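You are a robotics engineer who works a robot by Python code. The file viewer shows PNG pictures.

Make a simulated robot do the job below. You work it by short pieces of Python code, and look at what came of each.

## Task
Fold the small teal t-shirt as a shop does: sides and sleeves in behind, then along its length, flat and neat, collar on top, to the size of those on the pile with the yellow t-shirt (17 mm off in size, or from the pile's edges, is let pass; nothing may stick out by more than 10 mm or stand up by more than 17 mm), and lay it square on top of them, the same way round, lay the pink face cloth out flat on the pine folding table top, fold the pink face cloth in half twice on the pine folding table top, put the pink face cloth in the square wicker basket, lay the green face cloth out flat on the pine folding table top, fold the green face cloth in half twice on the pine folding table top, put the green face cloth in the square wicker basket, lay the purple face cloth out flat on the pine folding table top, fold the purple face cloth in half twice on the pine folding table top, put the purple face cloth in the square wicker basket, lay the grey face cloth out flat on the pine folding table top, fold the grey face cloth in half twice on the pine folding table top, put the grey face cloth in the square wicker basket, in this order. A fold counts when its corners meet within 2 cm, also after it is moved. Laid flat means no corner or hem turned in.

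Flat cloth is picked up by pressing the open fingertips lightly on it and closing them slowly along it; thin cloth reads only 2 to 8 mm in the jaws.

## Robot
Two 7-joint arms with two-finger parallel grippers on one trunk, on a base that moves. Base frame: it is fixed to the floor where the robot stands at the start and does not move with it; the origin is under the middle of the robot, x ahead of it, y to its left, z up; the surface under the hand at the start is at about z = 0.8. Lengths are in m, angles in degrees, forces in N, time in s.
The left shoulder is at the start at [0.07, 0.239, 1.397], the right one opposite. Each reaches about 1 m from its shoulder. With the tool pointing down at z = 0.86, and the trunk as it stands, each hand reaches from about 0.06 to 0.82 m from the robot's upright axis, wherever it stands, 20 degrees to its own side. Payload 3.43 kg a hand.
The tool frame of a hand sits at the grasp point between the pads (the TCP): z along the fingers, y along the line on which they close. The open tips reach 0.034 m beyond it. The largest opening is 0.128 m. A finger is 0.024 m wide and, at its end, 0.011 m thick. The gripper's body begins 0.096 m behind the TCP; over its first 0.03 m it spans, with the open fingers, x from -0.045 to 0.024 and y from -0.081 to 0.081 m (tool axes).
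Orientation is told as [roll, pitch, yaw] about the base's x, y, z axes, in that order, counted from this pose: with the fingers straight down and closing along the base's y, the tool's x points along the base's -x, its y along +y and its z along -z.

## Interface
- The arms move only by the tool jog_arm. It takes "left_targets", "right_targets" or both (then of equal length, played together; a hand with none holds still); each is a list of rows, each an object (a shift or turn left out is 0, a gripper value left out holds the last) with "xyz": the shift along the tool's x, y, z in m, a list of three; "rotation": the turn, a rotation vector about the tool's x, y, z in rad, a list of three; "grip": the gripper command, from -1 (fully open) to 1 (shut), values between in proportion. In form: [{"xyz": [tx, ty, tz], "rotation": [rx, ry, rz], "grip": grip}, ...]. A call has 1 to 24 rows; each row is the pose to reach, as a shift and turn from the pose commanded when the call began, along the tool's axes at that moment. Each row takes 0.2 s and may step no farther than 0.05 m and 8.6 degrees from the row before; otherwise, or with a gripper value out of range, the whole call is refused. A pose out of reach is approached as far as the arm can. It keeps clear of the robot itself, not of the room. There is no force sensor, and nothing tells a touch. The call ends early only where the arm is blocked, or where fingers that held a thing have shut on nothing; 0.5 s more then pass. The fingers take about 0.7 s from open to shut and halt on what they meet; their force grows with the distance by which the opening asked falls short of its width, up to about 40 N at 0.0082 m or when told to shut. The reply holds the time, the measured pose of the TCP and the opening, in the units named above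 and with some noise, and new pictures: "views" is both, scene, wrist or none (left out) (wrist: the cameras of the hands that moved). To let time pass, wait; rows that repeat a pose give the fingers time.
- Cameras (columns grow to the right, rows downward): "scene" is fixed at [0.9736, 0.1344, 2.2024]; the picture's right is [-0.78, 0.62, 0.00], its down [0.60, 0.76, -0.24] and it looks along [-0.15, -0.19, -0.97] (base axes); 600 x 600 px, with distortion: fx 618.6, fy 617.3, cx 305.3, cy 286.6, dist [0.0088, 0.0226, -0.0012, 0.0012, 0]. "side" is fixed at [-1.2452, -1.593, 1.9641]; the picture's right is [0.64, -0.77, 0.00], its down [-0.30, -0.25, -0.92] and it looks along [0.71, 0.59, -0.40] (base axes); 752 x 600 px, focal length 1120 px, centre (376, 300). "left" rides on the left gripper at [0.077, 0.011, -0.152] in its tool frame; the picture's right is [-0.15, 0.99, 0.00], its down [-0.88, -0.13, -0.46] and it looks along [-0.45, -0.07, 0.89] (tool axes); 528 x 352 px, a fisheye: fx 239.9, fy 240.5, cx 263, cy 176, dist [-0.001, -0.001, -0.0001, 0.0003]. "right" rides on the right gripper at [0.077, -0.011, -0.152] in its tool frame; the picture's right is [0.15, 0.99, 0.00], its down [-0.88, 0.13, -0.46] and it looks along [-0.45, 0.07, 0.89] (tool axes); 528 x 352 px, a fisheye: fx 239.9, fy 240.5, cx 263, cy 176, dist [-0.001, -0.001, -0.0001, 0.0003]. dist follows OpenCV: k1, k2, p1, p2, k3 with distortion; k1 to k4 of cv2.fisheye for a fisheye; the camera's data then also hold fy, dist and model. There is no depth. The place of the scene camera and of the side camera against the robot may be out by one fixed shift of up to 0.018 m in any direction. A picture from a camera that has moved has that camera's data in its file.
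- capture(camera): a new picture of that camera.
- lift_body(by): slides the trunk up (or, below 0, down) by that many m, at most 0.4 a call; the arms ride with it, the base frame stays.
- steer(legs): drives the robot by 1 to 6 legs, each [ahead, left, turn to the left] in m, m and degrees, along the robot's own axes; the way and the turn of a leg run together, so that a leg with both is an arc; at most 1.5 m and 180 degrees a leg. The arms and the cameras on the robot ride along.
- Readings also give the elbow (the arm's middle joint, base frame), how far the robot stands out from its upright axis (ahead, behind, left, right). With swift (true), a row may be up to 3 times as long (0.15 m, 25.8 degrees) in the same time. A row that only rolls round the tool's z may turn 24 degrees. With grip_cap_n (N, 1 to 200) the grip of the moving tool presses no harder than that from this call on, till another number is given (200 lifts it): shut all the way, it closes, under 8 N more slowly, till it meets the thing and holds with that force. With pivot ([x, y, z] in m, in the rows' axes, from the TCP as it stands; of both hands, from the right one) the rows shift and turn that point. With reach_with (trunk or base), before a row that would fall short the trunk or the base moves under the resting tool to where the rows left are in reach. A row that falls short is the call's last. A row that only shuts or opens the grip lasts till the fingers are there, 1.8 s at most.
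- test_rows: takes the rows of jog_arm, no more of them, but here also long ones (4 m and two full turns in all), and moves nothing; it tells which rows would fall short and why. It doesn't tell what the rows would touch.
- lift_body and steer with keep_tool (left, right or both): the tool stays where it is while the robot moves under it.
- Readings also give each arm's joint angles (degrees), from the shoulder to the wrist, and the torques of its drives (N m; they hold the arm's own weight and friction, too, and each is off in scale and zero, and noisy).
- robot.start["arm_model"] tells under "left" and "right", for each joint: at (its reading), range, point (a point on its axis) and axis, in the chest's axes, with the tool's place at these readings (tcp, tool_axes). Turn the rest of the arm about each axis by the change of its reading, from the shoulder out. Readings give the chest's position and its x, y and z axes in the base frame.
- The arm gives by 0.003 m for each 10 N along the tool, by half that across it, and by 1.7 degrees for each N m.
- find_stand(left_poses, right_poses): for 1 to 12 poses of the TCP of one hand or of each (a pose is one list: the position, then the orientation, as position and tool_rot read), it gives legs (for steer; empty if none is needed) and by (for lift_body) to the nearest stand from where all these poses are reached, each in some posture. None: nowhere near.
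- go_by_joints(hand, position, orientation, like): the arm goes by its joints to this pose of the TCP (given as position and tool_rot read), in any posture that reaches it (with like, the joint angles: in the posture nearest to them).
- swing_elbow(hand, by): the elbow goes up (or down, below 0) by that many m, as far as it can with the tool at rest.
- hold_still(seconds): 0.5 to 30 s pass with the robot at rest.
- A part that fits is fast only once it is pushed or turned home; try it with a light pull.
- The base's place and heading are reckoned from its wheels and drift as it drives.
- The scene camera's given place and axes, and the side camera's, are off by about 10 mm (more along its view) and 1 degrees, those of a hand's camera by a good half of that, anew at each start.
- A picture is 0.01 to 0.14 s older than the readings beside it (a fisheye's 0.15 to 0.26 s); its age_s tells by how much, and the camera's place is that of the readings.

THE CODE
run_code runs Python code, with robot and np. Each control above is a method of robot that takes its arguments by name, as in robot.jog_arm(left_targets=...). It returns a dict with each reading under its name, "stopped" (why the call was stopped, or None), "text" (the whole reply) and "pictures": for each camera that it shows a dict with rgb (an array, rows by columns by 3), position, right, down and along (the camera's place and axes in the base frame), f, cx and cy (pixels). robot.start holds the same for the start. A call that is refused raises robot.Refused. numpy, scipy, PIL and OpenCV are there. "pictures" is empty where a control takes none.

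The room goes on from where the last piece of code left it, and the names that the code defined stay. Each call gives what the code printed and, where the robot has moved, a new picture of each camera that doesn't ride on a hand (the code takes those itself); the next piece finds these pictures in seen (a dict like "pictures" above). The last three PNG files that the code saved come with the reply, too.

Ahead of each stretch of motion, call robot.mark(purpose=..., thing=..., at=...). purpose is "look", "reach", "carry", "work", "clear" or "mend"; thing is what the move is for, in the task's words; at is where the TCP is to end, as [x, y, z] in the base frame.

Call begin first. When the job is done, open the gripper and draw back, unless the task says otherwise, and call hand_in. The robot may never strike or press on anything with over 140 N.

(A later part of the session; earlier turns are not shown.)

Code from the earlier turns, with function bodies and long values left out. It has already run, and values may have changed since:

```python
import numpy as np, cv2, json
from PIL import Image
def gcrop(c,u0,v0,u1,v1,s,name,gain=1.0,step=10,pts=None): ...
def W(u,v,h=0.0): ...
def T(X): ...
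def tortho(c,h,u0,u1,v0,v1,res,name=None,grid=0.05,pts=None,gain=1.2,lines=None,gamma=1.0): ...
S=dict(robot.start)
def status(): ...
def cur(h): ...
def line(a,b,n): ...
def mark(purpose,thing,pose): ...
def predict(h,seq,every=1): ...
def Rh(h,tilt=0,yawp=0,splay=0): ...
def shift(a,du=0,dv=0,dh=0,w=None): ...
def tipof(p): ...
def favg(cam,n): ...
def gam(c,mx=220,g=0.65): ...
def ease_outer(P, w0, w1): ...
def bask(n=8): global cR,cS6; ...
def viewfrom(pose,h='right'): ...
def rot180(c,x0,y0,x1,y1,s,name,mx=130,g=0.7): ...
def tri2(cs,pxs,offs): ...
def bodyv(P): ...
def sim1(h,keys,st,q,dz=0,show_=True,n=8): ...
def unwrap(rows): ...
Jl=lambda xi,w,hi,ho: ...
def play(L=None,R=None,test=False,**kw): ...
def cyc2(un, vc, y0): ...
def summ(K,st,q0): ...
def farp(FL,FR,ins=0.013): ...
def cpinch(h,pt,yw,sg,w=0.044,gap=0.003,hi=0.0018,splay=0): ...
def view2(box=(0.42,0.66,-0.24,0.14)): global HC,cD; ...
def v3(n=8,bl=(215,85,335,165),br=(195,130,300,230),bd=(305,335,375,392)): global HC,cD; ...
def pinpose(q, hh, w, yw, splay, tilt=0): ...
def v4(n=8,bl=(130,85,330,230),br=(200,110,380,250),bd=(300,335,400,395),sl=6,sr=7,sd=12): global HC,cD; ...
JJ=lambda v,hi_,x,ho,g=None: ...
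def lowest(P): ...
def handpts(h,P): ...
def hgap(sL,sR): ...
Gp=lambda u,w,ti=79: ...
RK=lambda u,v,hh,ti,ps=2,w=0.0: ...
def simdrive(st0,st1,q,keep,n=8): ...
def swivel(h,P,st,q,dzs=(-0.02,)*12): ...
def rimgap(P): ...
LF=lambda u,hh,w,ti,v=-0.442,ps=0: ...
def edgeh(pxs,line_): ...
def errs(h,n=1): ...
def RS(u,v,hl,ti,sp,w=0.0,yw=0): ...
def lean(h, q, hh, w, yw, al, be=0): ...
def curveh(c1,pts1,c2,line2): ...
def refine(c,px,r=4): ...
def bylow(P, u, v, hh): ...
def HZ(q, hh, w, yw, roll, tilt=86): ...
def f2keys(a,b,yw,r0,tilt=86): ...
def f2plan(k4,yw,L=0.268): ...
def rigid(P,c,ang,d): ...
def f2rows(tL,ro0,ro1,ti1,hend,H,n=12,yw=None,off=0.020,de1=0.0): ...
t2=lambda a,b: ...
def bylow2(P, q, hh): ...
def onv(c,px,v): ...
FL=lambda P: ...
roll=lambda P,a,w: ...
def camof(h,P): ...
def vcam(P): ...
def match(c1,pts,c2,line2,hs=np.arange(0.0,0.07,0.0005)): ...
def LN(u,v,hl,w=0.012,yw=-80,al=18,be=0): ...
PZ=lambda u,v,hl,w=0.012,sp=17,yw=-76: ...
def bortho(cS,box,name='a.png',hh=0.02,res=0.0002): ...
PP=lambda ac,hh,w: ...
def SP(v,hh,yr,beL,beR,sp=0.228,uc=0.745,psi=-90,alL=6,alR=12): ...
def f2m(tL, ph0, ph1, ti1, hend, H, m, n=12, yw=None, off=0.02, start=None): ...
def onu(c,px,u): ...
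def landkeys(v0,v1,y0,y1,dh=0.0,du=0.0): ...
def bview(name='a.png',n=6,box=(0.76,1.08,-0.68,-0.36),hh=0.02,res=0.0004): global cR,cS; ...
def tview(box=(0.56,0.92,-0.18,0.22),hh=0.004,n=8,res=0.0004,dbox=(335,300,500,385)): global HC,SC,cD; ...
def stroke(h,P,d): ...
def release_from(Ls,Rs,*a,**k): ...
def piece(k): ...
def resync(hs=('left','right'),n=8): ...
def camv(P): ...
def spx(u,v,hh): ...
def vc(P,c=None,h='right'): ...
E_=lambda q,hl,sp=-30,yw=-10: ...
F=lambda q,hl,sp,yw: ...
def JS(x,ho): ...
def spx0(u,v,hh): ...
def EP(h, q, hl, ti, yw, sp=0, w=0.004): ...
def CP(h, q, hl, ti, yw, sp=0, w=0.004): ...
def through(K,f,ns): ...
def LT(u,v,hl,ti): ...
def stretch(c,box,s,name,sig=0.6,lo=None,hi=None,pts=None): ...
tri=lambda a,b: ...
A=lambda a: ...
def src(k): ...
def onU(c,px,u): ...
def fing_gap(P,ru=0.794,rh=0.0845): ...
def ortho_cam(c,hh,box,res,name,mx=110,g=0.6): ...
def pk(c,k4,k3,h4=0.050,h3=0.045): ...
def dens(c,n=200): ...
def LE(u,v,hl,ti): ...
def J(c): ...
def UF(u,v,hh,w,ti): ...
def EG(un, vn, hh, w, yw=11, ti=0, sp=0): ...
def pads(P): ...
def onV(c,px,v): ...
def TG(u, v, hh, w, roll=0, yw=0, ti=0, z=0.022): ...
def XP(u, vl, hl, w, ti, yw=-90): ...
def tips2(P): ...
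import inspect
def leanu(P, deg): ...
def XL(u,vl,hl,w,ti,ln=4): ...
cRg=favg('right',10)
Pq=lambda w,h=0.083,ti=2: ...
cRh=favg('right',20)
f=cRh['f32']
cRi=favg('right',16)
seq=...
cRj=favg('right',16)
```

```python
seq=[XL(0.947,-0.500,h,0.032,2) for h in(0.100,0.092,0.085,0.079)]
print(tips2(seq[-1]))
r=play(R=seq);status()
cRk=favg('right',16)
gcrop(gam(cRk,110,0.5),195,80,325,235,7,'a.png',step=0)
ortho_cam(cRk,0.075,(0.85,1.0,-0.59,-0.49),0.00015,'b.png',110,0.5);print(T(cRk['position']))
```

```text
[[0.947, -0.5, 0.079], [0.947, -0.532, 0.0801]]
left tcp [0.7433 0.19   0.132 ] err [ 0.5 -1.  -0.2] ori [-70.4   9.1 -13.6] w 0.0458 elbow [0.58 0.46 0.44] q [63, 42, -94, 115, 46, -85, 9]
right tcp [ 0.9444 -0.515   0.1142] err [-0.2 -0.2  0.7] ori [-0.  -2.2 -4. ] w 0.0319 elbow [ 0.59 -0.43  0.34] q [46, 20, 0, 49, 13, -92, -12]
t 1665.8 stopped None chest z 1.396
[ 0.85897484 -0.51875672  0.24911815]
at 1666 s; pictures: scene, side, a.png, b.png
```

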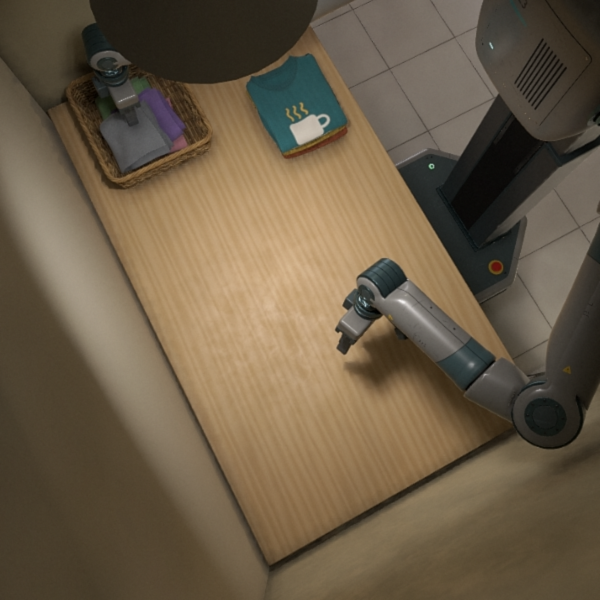

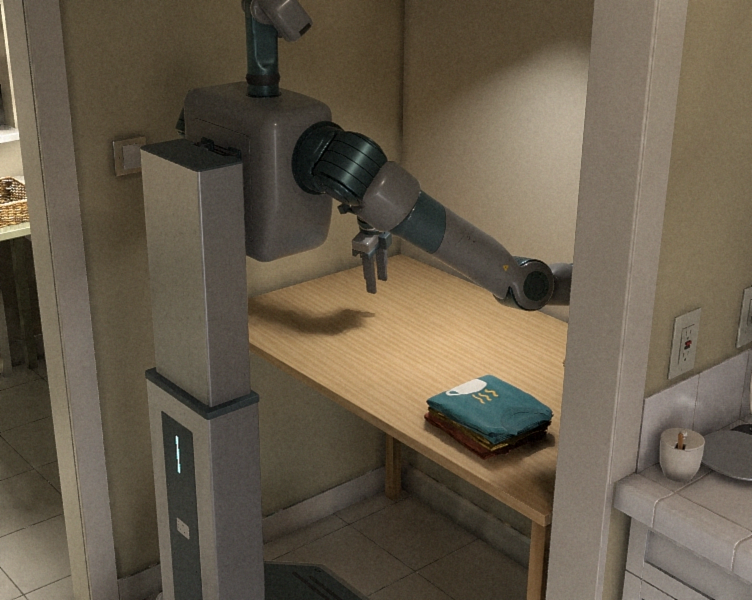

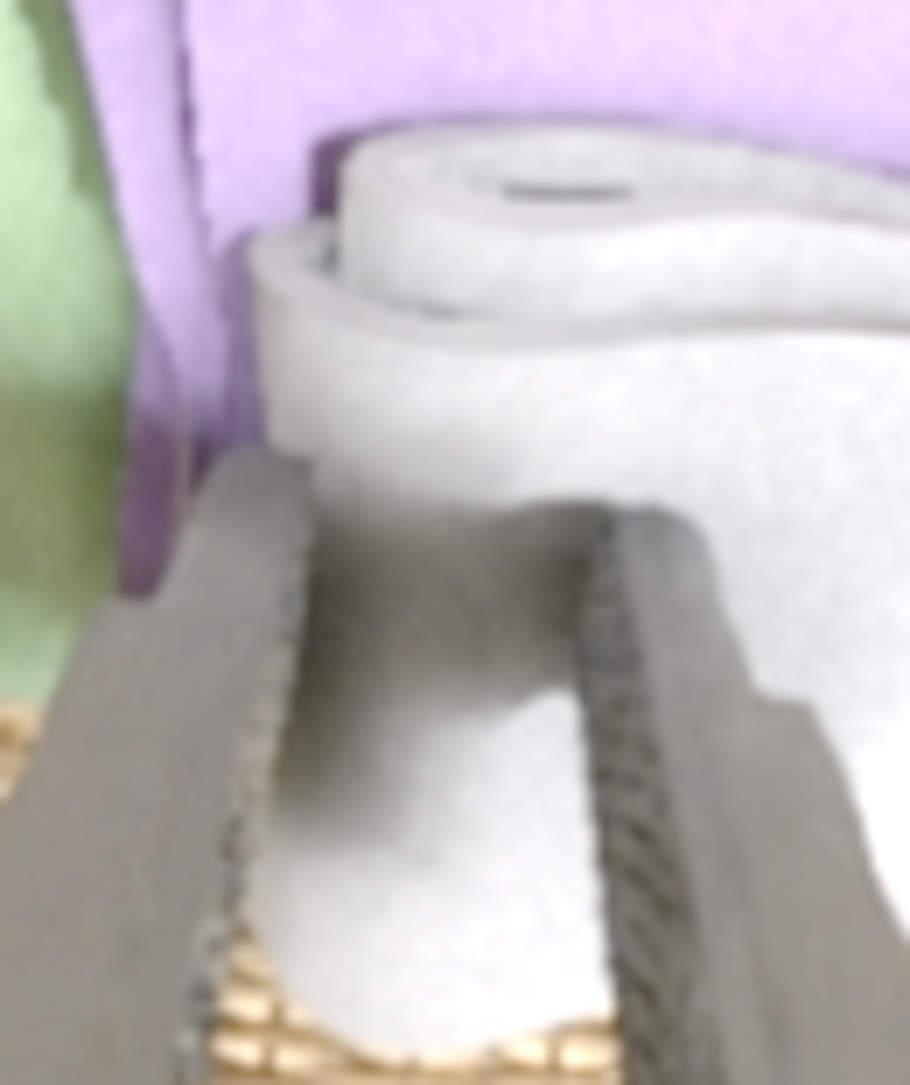

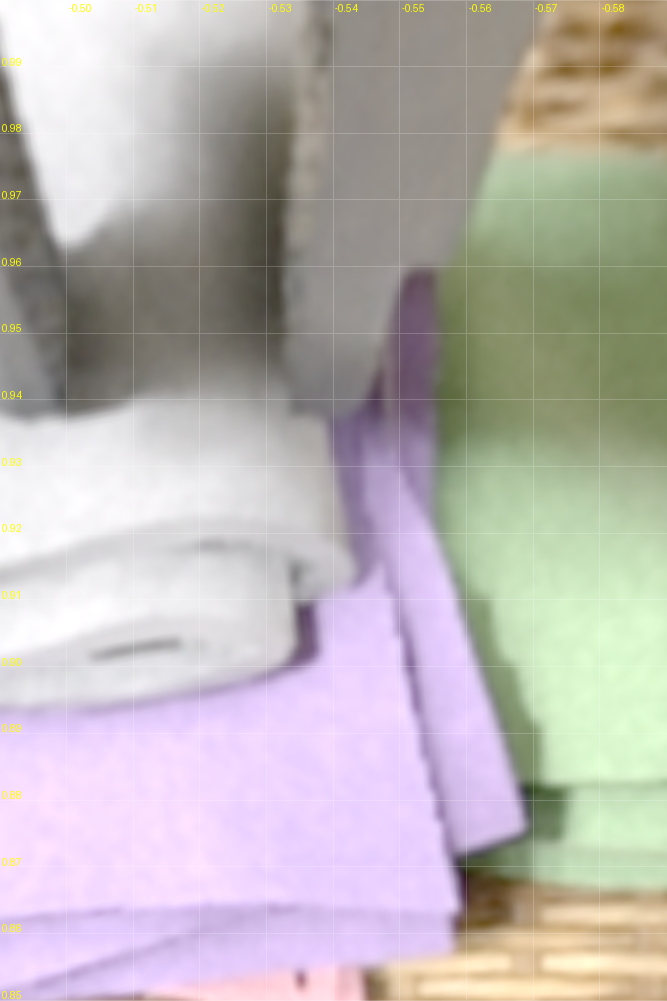

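```python
seq=[XL(0.947,-0.500,0.079,0.036,0),XL(0.947,-0.500,0.079,0.0405,-2)]
print(tips2(seq[-1]))
r=play(R=seq);status()
cRl=favg('right',16)
gcrop(gam(cRl,110,0.5),195,80,325,235,7,'a.png',step=0)
ortho_cam(cRl,0.075,(0.85,1.0,-0.59,-0.49),0.00015,'b.png',110,0.5);print(T(cRl['position']))
```

```text
[[0.947, -0.5, 0.079], [0.947, -0.5405, 0.0776]]
left tcp [0.7434 0.1901 0.132 ] err [ 0.6 -0.9 -0.2] ori [-70.4   9.1 -13.6] w 0.0458 elbow [0.57 0.46 0.44] q [63, 42, -94, 115, 46, -85, 9]
right tcp [ 0.9442 -0.5223  0.1116] err [-0.5 -0.8 -0.6] ori [-0.2  1.8 -4.2] w 0.0409 elbow [ 0.6  -0.43  0.35] q [47, 21, 2, 46, 16, -91, -15]
t 1667.6 stopped None chest z 1.396
[ 0.85863682 -0.53539448  0.24557561]
at 1668 s; pictures: scene, side, a.png, b.png
```

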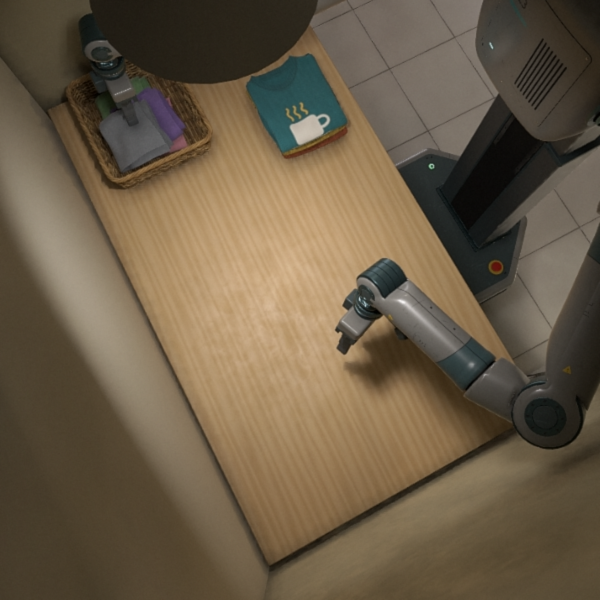

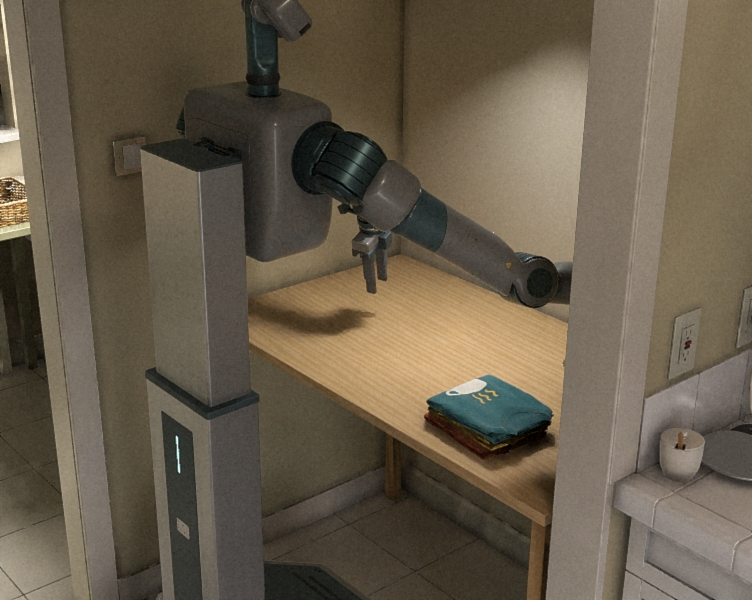

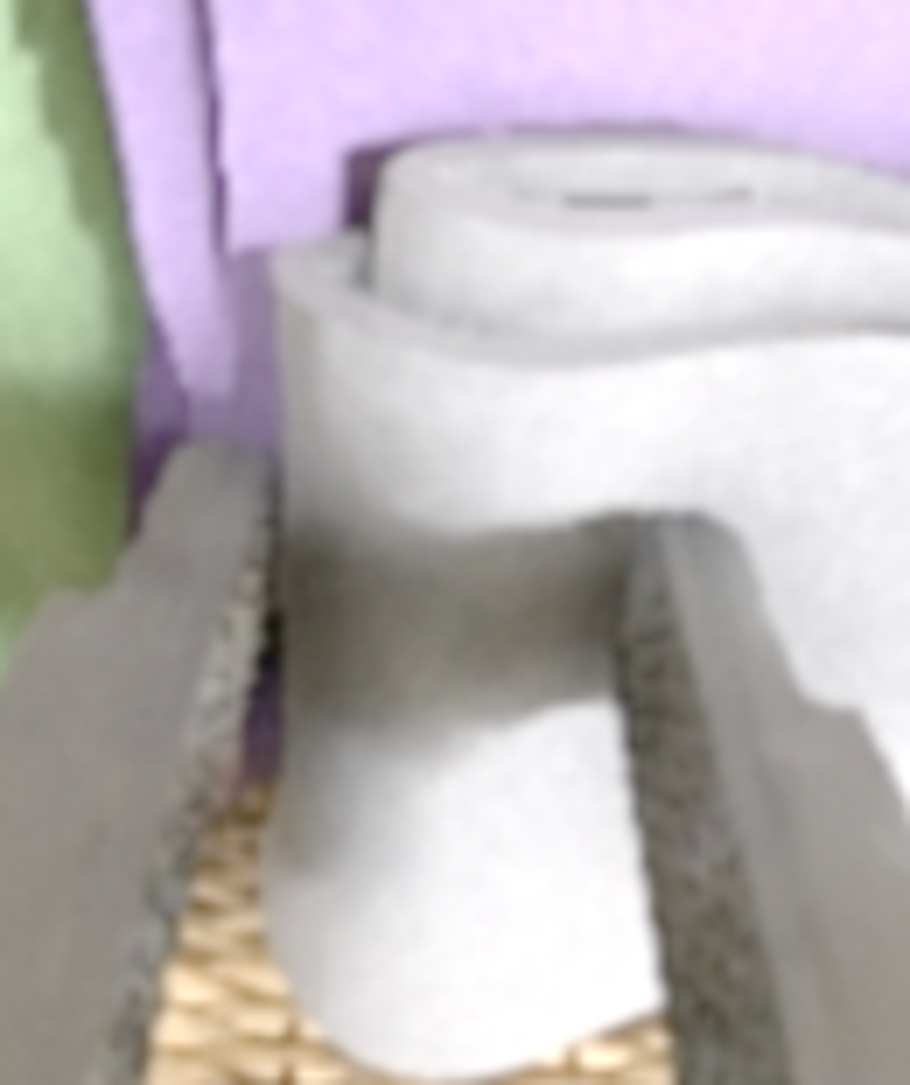

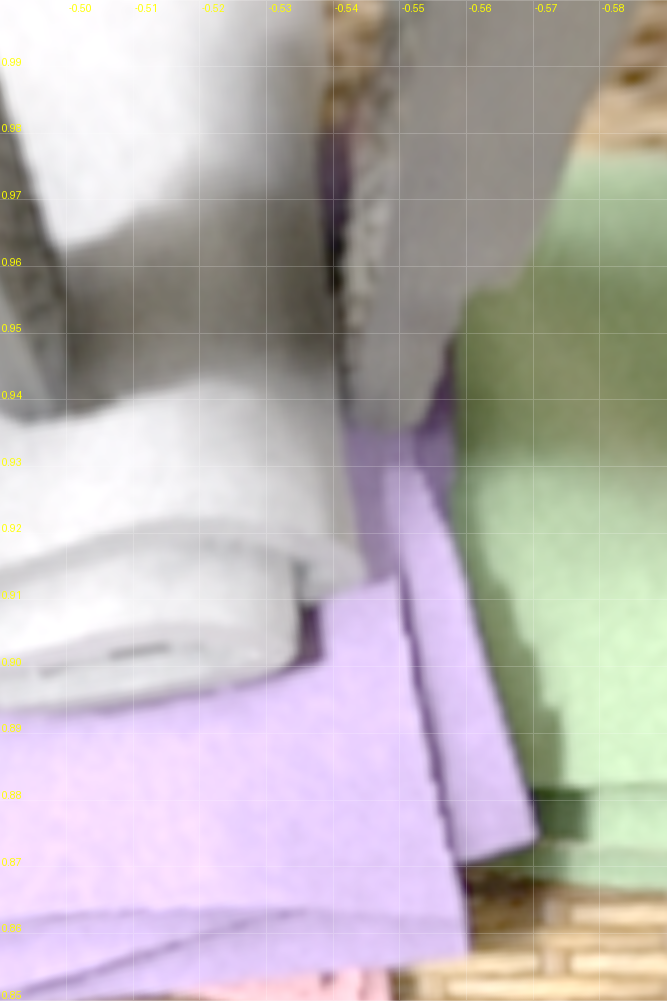

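```python
seq=[XL(0.947,-0.500,0.079,0.036,-1),XL(0.947,-0.500,0.0795,0.031,0),XL(0.947,-0.500,0.080,0.026,0)]
r=play(R=seq);status()
cRm=favg('right',16)
gcrop(gam(cRm,110,0.5),195,80,325,235,7,'a.png',step=0)
ortho_cam(cRm,0.075,(0.85,1.0,-0.59,-0.49),0.00015,'b.png',110,0.5);print(T(cRm['position']))
```

```text
left tcp [0.7433 0.19   0.132 ] err [ 0.5 -1.  -0.2] ori [-70.4   9.1 -13.6] w 0.0458 elbow [0.58 0.46 0.44] q [63, 42, -94, 115, 46, -85, 9]
right tcp [ 0.9443 -0.5134  0.1136] err [-0.3 -0.4 -0.3] ori [-0.1 -0.  -4.1] w 0.0252 elbow [ 0.6  -0.43  0.34] q [46, 20, 1, 48, 14, -92, -13]
t 1669.4 stopped None chest z 1.396
[ 0.85887081 -0.52230198  0.2480492 ]
at 1678 s; pictures: scene, side, a.png, b.png
```

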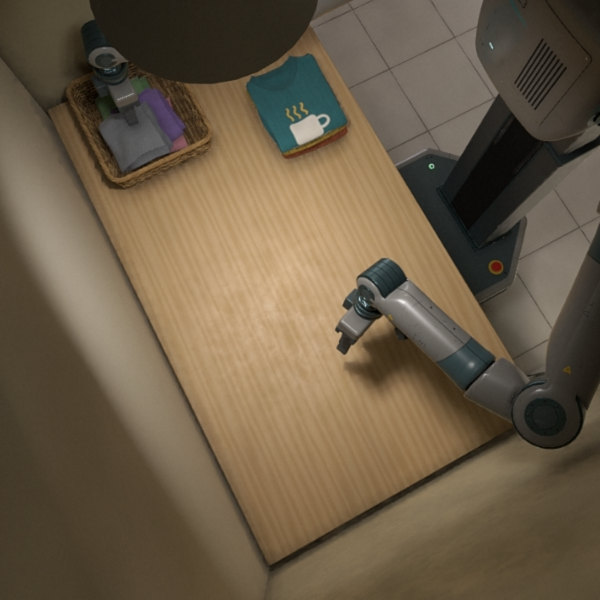

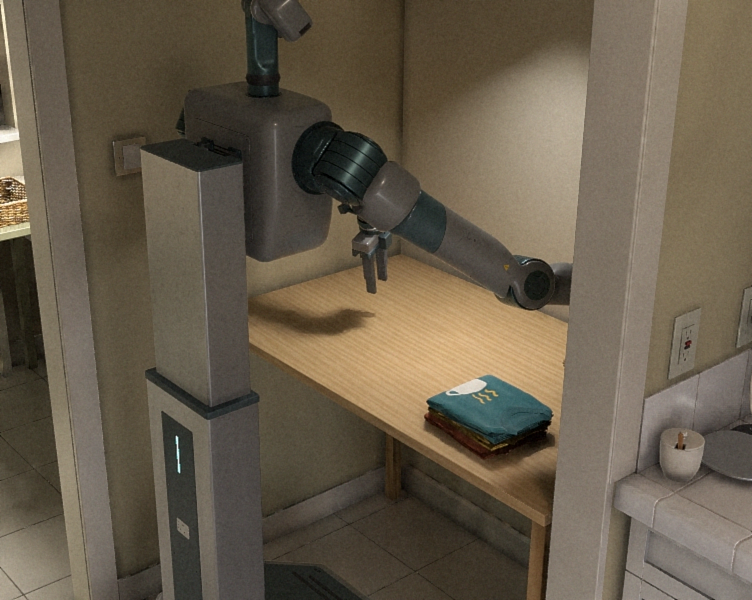

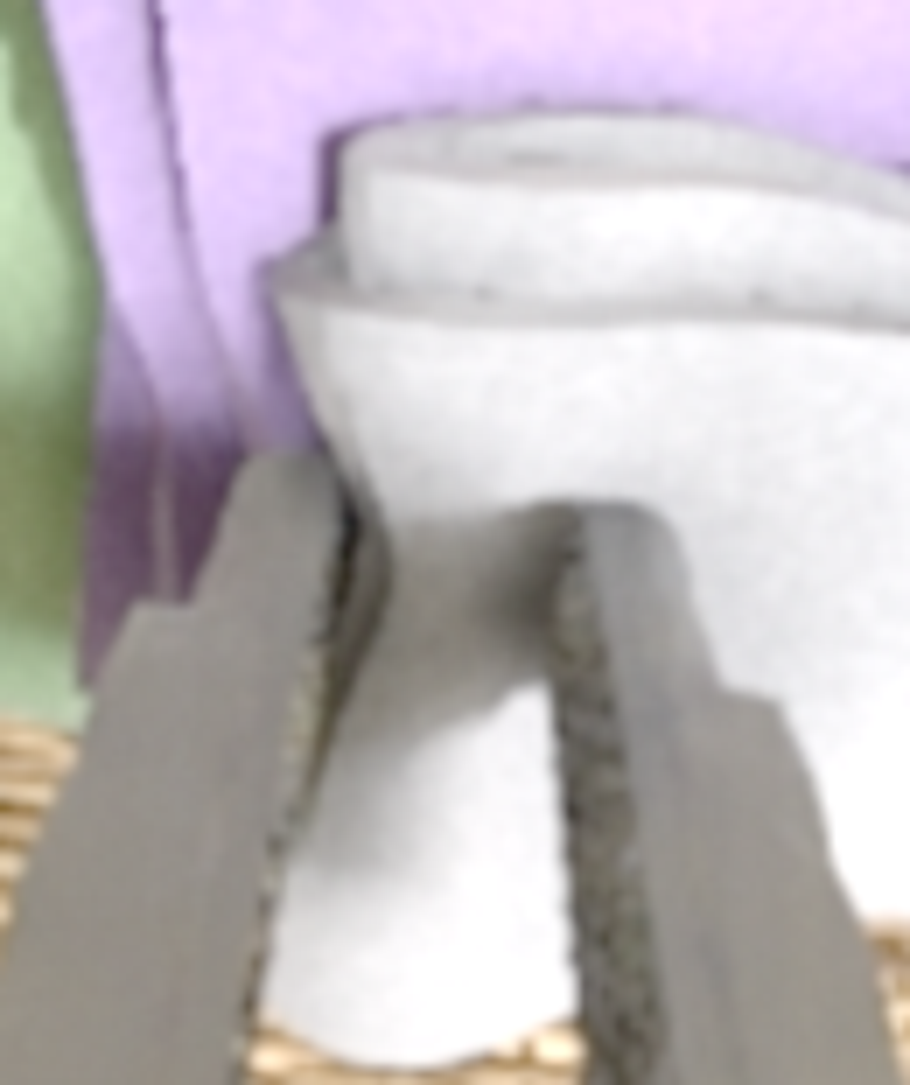

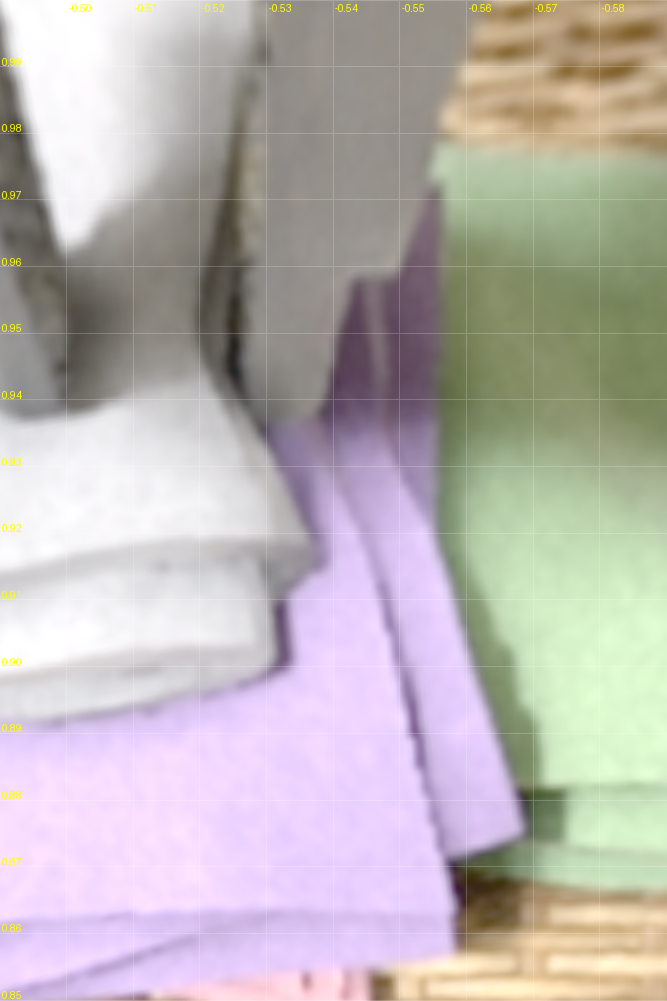

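```python
Pl=XL(0.947,-0.500,0.083,0.012,0)
seq=[XL(0.947,-0.500,0.082,0.021,0),XL(0.947,-0.500,0.083,0.016,0)]+[(Pl[0],Pl[1],0.0)]*2
r=play(R=seq);status()
cRn=favg('right',8)
gcrop(gam(cRn,110,0.5),195,80,325,235,7,'a.png',step=0)
if S['right_opening'] if 'right_opening' in S else True: pass
print([k for k in S if 'right' in k])
```

```text
left tcp [0.7433 0.1901 0.132 ] err [ 0.5 -0.9 -0.2] ori [-70.4   9.1 -13.6] w 0.0458 elbow [0.58 0.46 0.44] q [63, 42, -94, 115, 46, -85, 9]
right tcp [ 0.9447 -0.5061  0.1165] err [ 0.1 -0.1 -0.4] ori [-0.1 -0.2 -4. ] w 0.009 elbow [ 0.6  -0.42  0.34] q [46, 20, 0, 50, 14, -93, -12]
t 1679.3 stopped None chest z 1.396
['right_position', 'right_tool_rot', 'right_width', 'right_joint angles', 'right_joint torques', 'right_elbow', "right joints allow a turn about the tool's z of", 'right hand out of reach, approached as far as the arm can']
at 1682 s; pictures: scene, side, a.png
```

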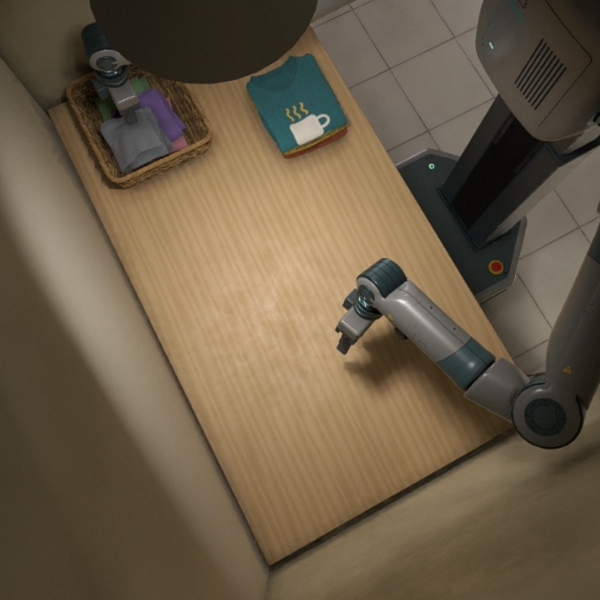

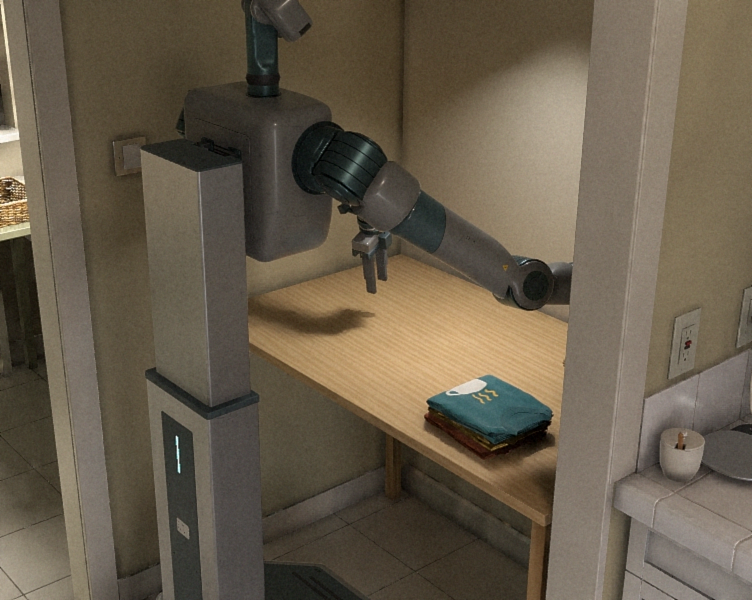

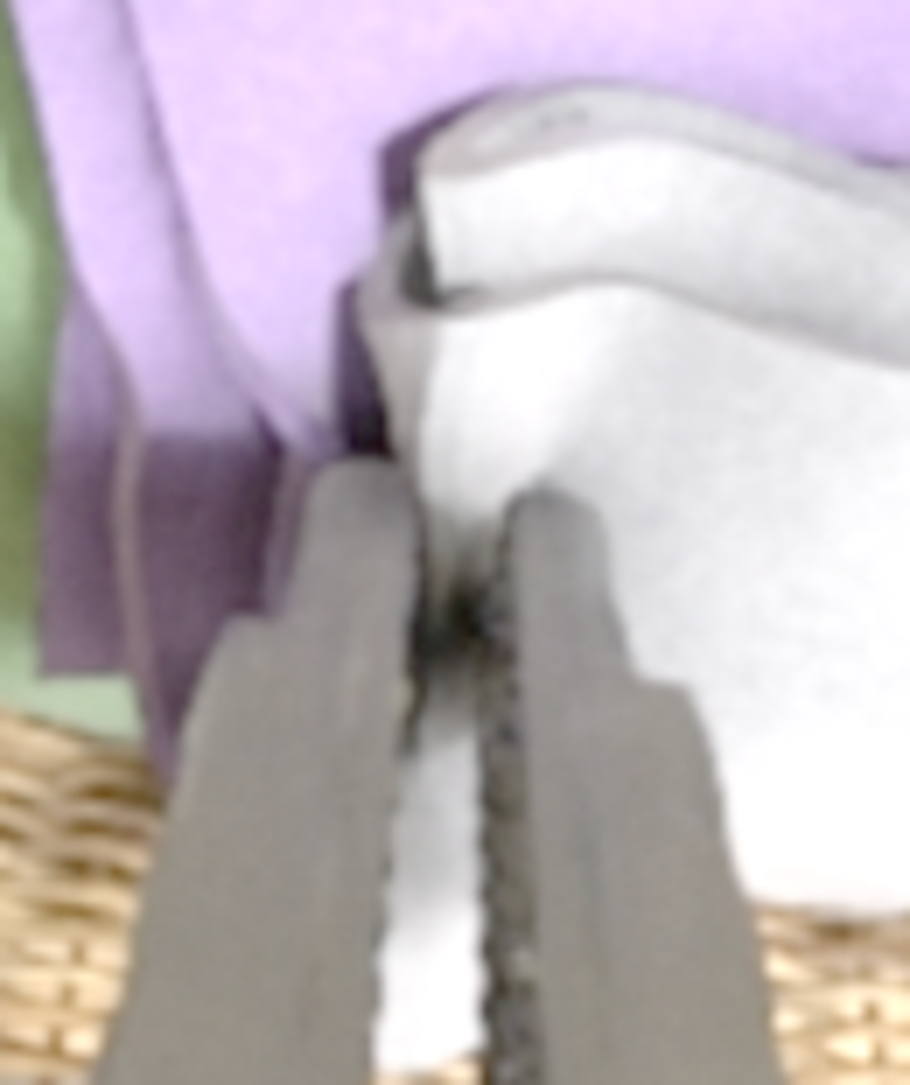

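```python
P0=cur('right');P1=shift(P0,0.0,-0.004,0.026)
mark('mend','grey face cloth',P1)
r=play(R=line(P0,P1,4));status()
cRo=favg('right',10);Image.fromarray(gam(cRo,200,0.7)['rgb']).resize((1056,704),Image.BICUBIC).save('h.png')
ortho_cam(cRo,0.06,(0.83,1.02,-0.62,-0.40),0.0002,'a.png',140,0.6)
cSo=favg('scene',8);c2=dict(cSo);tortho(gam(c2,165,0.9),0.06,0.80,1.04,-0.64,-0.38,0.0003,'b.png',grid=0.01,gain=1.0);print(T(cRo['position']))
```

```text
left tcp [0.7434 0.19   0.132 ] err [ 0.6 -1.  -0.2] ori [-70.4   9.1 -13.6] w 0.0458 elbow [0.58 0.46 0.44] q [63, 42, -94, 115, 46, -85, 9]
right tcp [ 0.9448 -0.51    0.1419] err [ 0.2  0.  -1. ] ori [-0.1 -0.2 -4. ] w 0.0087 elbow [ 0.6  -0.43  0.35] q [47, 21, 0, 53, 14, -97, -12]
t 1682.8 stopped None chest z 1.396
[ 0.8597442  -0.51822997  0.2768294 ]
at 1683 s; pictures: scene, side, h.png, a.png, b.png
```

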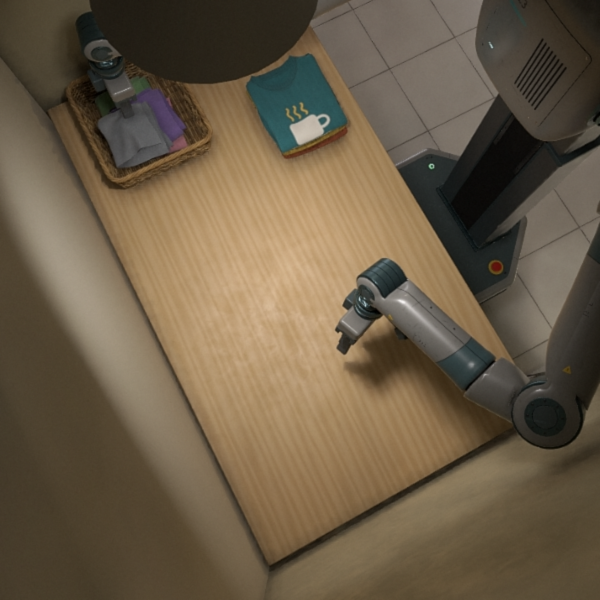

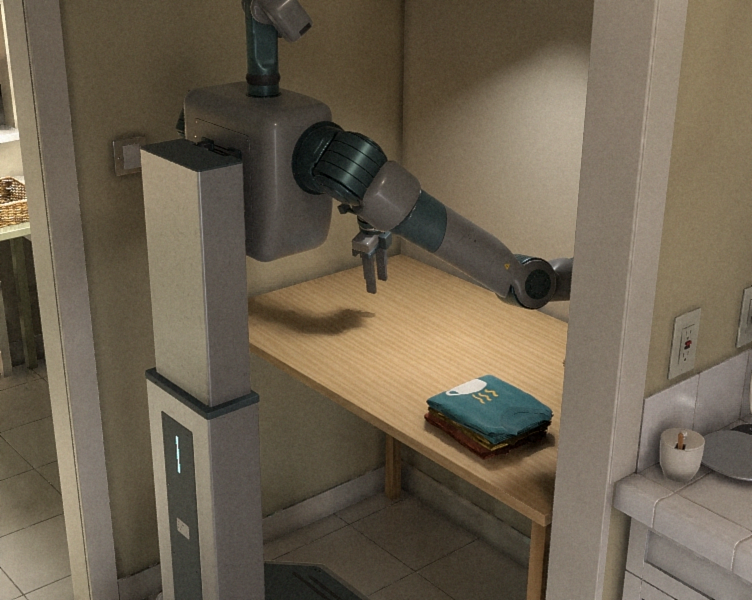

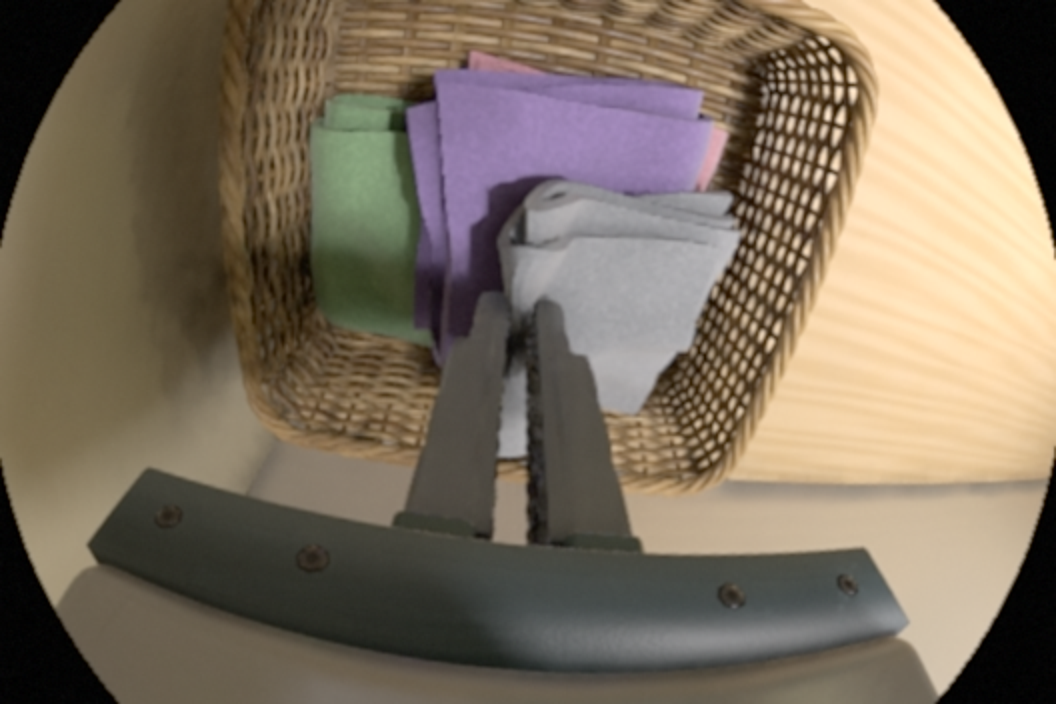

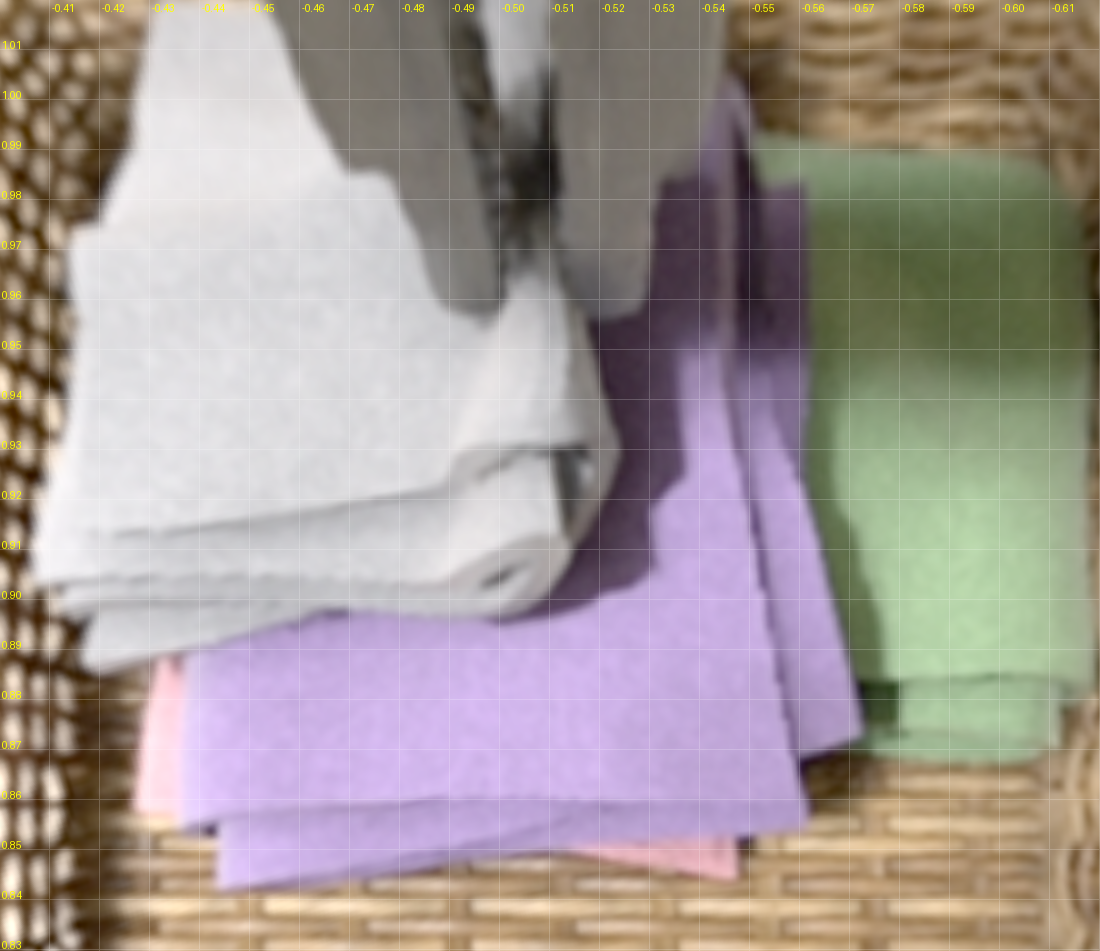

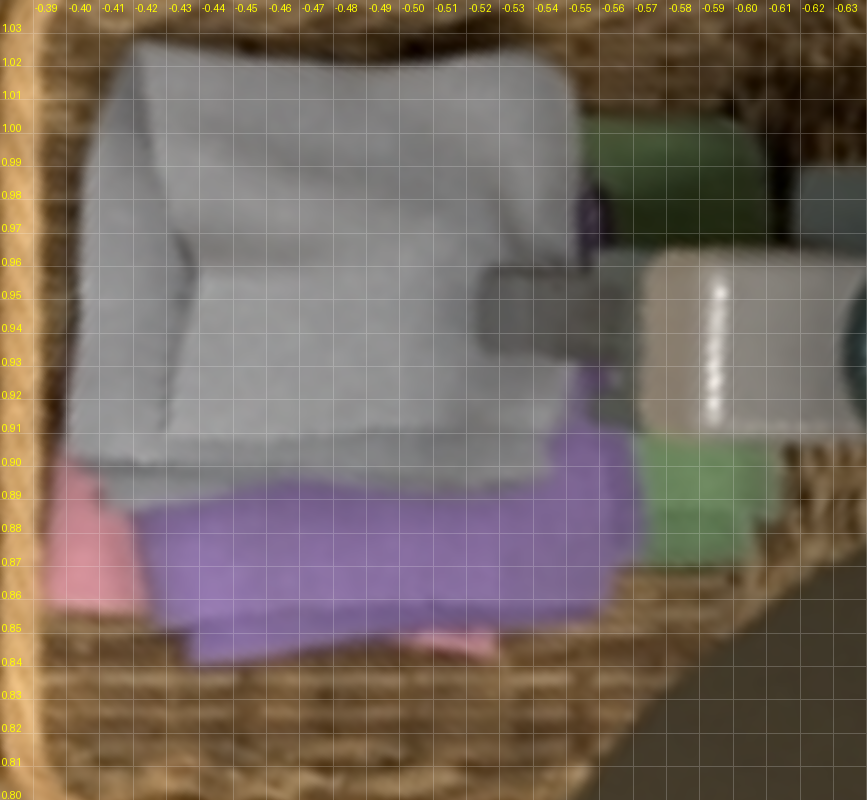

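```python
def GH(u,v,hh,ti=0,ln=4,w=0.009,yw=-90):
    # closed grip: tip centre at u,v,hh
    R=Rh('right',ti,yw,0);P=leanu((W(0.9,-0.5,0.1),R,0.0),ln);c=T(tipof(P)) if False else T(P[0]+P[1]@np.array([0,0,0.034]))
    return shift(P,u-c[0],v-c[1],hh-c[2])
P0=cur('right');print(tips2(P0))
wp=[(0.947,-0.502,0.122,4),(0.947,-0.492,0.138,4),(0.947,-0.479,0.154,4),(0.947,-0.465,0.169,4),(0.947,-0.451,0.184,4),(0.946,-0.438,0.200,4),(0.944,-0.424,0.216,4),(0.940,-0.405,0.228,4),(0.933,-0.378,0.234,3.5),(0.922,-0.345,0.234,3),(0.907,-0.308,0.230,2.5),(0.890,-0.270,0.220,2),(0.873,-0.233,0.206,1.5),(0.858,-0.198,0.190,1),(0.846,-0.168,0.174,0.5),(0.838,-0.145,0.160,0),(0.833,-0.130,0.150,0),(0.831,-0.123,0.144,0),(0.830,-0.121,0.142,0)]
seq=[GH(u,v,h,0,ln) for u,v,h,ln in wp]
predict('right',seq);play(R=seq,test=True)
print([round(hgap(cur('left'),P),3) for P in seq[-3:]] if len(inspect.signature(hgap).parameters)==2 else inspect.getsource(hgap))
```

```text
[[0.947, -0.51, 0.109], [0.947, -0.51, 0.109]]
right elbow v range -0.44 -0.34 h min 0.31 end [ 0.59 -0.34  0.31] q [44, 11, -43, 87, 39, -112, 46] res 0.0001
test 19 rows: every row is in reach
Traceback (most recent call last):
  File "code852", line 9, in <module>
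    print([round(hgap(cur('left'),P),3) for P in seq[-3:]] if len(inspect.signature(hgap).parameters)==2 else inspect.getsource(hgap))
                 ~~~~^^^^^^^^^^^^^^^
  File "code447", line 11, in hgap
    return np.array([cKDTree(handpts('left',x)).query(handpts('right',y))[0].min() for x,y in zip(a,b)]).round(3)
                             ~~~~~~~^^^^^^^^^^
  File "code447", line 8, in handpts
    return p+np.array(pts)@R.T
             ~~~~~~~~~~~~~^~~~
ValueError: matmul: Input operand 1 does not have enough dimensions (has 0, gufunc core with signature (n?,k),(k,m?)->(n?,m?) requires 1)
at 1683 s; pictures: scene, side
```

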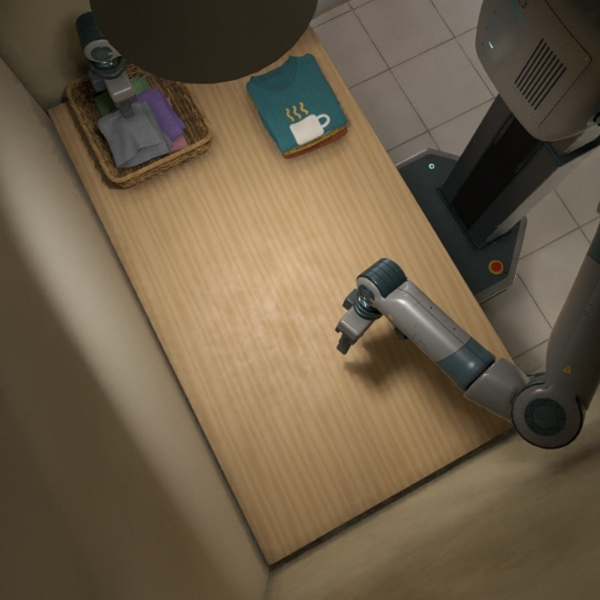

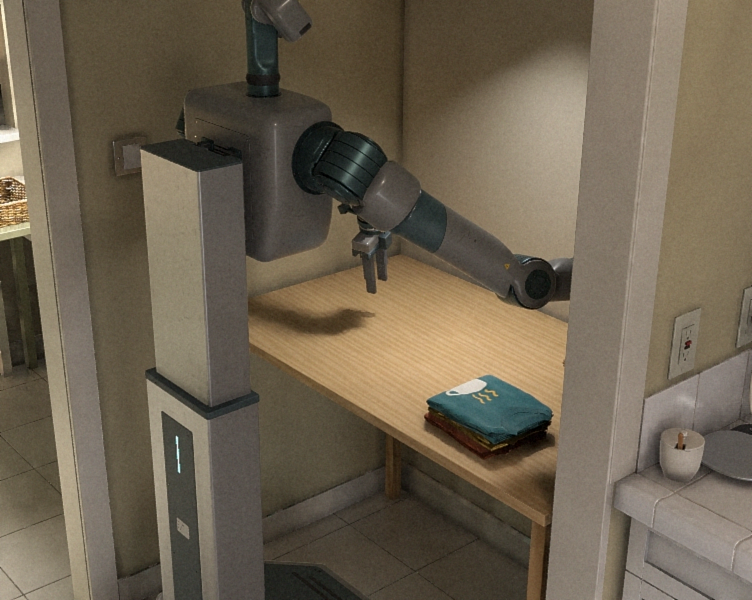

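```python
seq=[GH(u,v,h,0,ln) for u,v,h,ln in wp[:7]]
mark('mend','grey face cloth',GH(0.86,-0.21,0.022))
r=play(R=seq);status()
cRp=favg('right',8);Image.fromarray(gam(cRp,200,0.7)['rgb']).resize((1056,704),Image.BICUBIC).save('h.png')
cSp=favg('scene',8);tortho(gam(dict(cSp),165,0.9),0.06,0.80,1.06,-0.64,-0.34,0.0003,'b.png',grid=0.01,gain=1.0);print(T(cRp['position']))
```

```text
left tcp [0.7434 0.1902 0.1319] err [ 0.6 -0.8 -0.3] ori [-70.4   9.1 -13.6] w 0.0458 elbow [0.57 0.46 0.44] q [63, 42, -94, 115, 46, -85, 9]
right tcp [ 0.9414 -0.424   0.2496] err [-0.3 -0.  -0.3] ori [-0.1 -0.3 -3.9] w 0.0087 elbow [ 0.61 -0.39  0.35] q [48, 15, 0, 71, 12, -116, -5]
t 1685.2 stopped None chest z 1.3967
[ 0.85653764 -0.43257505  0.38432764]
at 1689 s; pictures: scene, side, h.png, b.png
```

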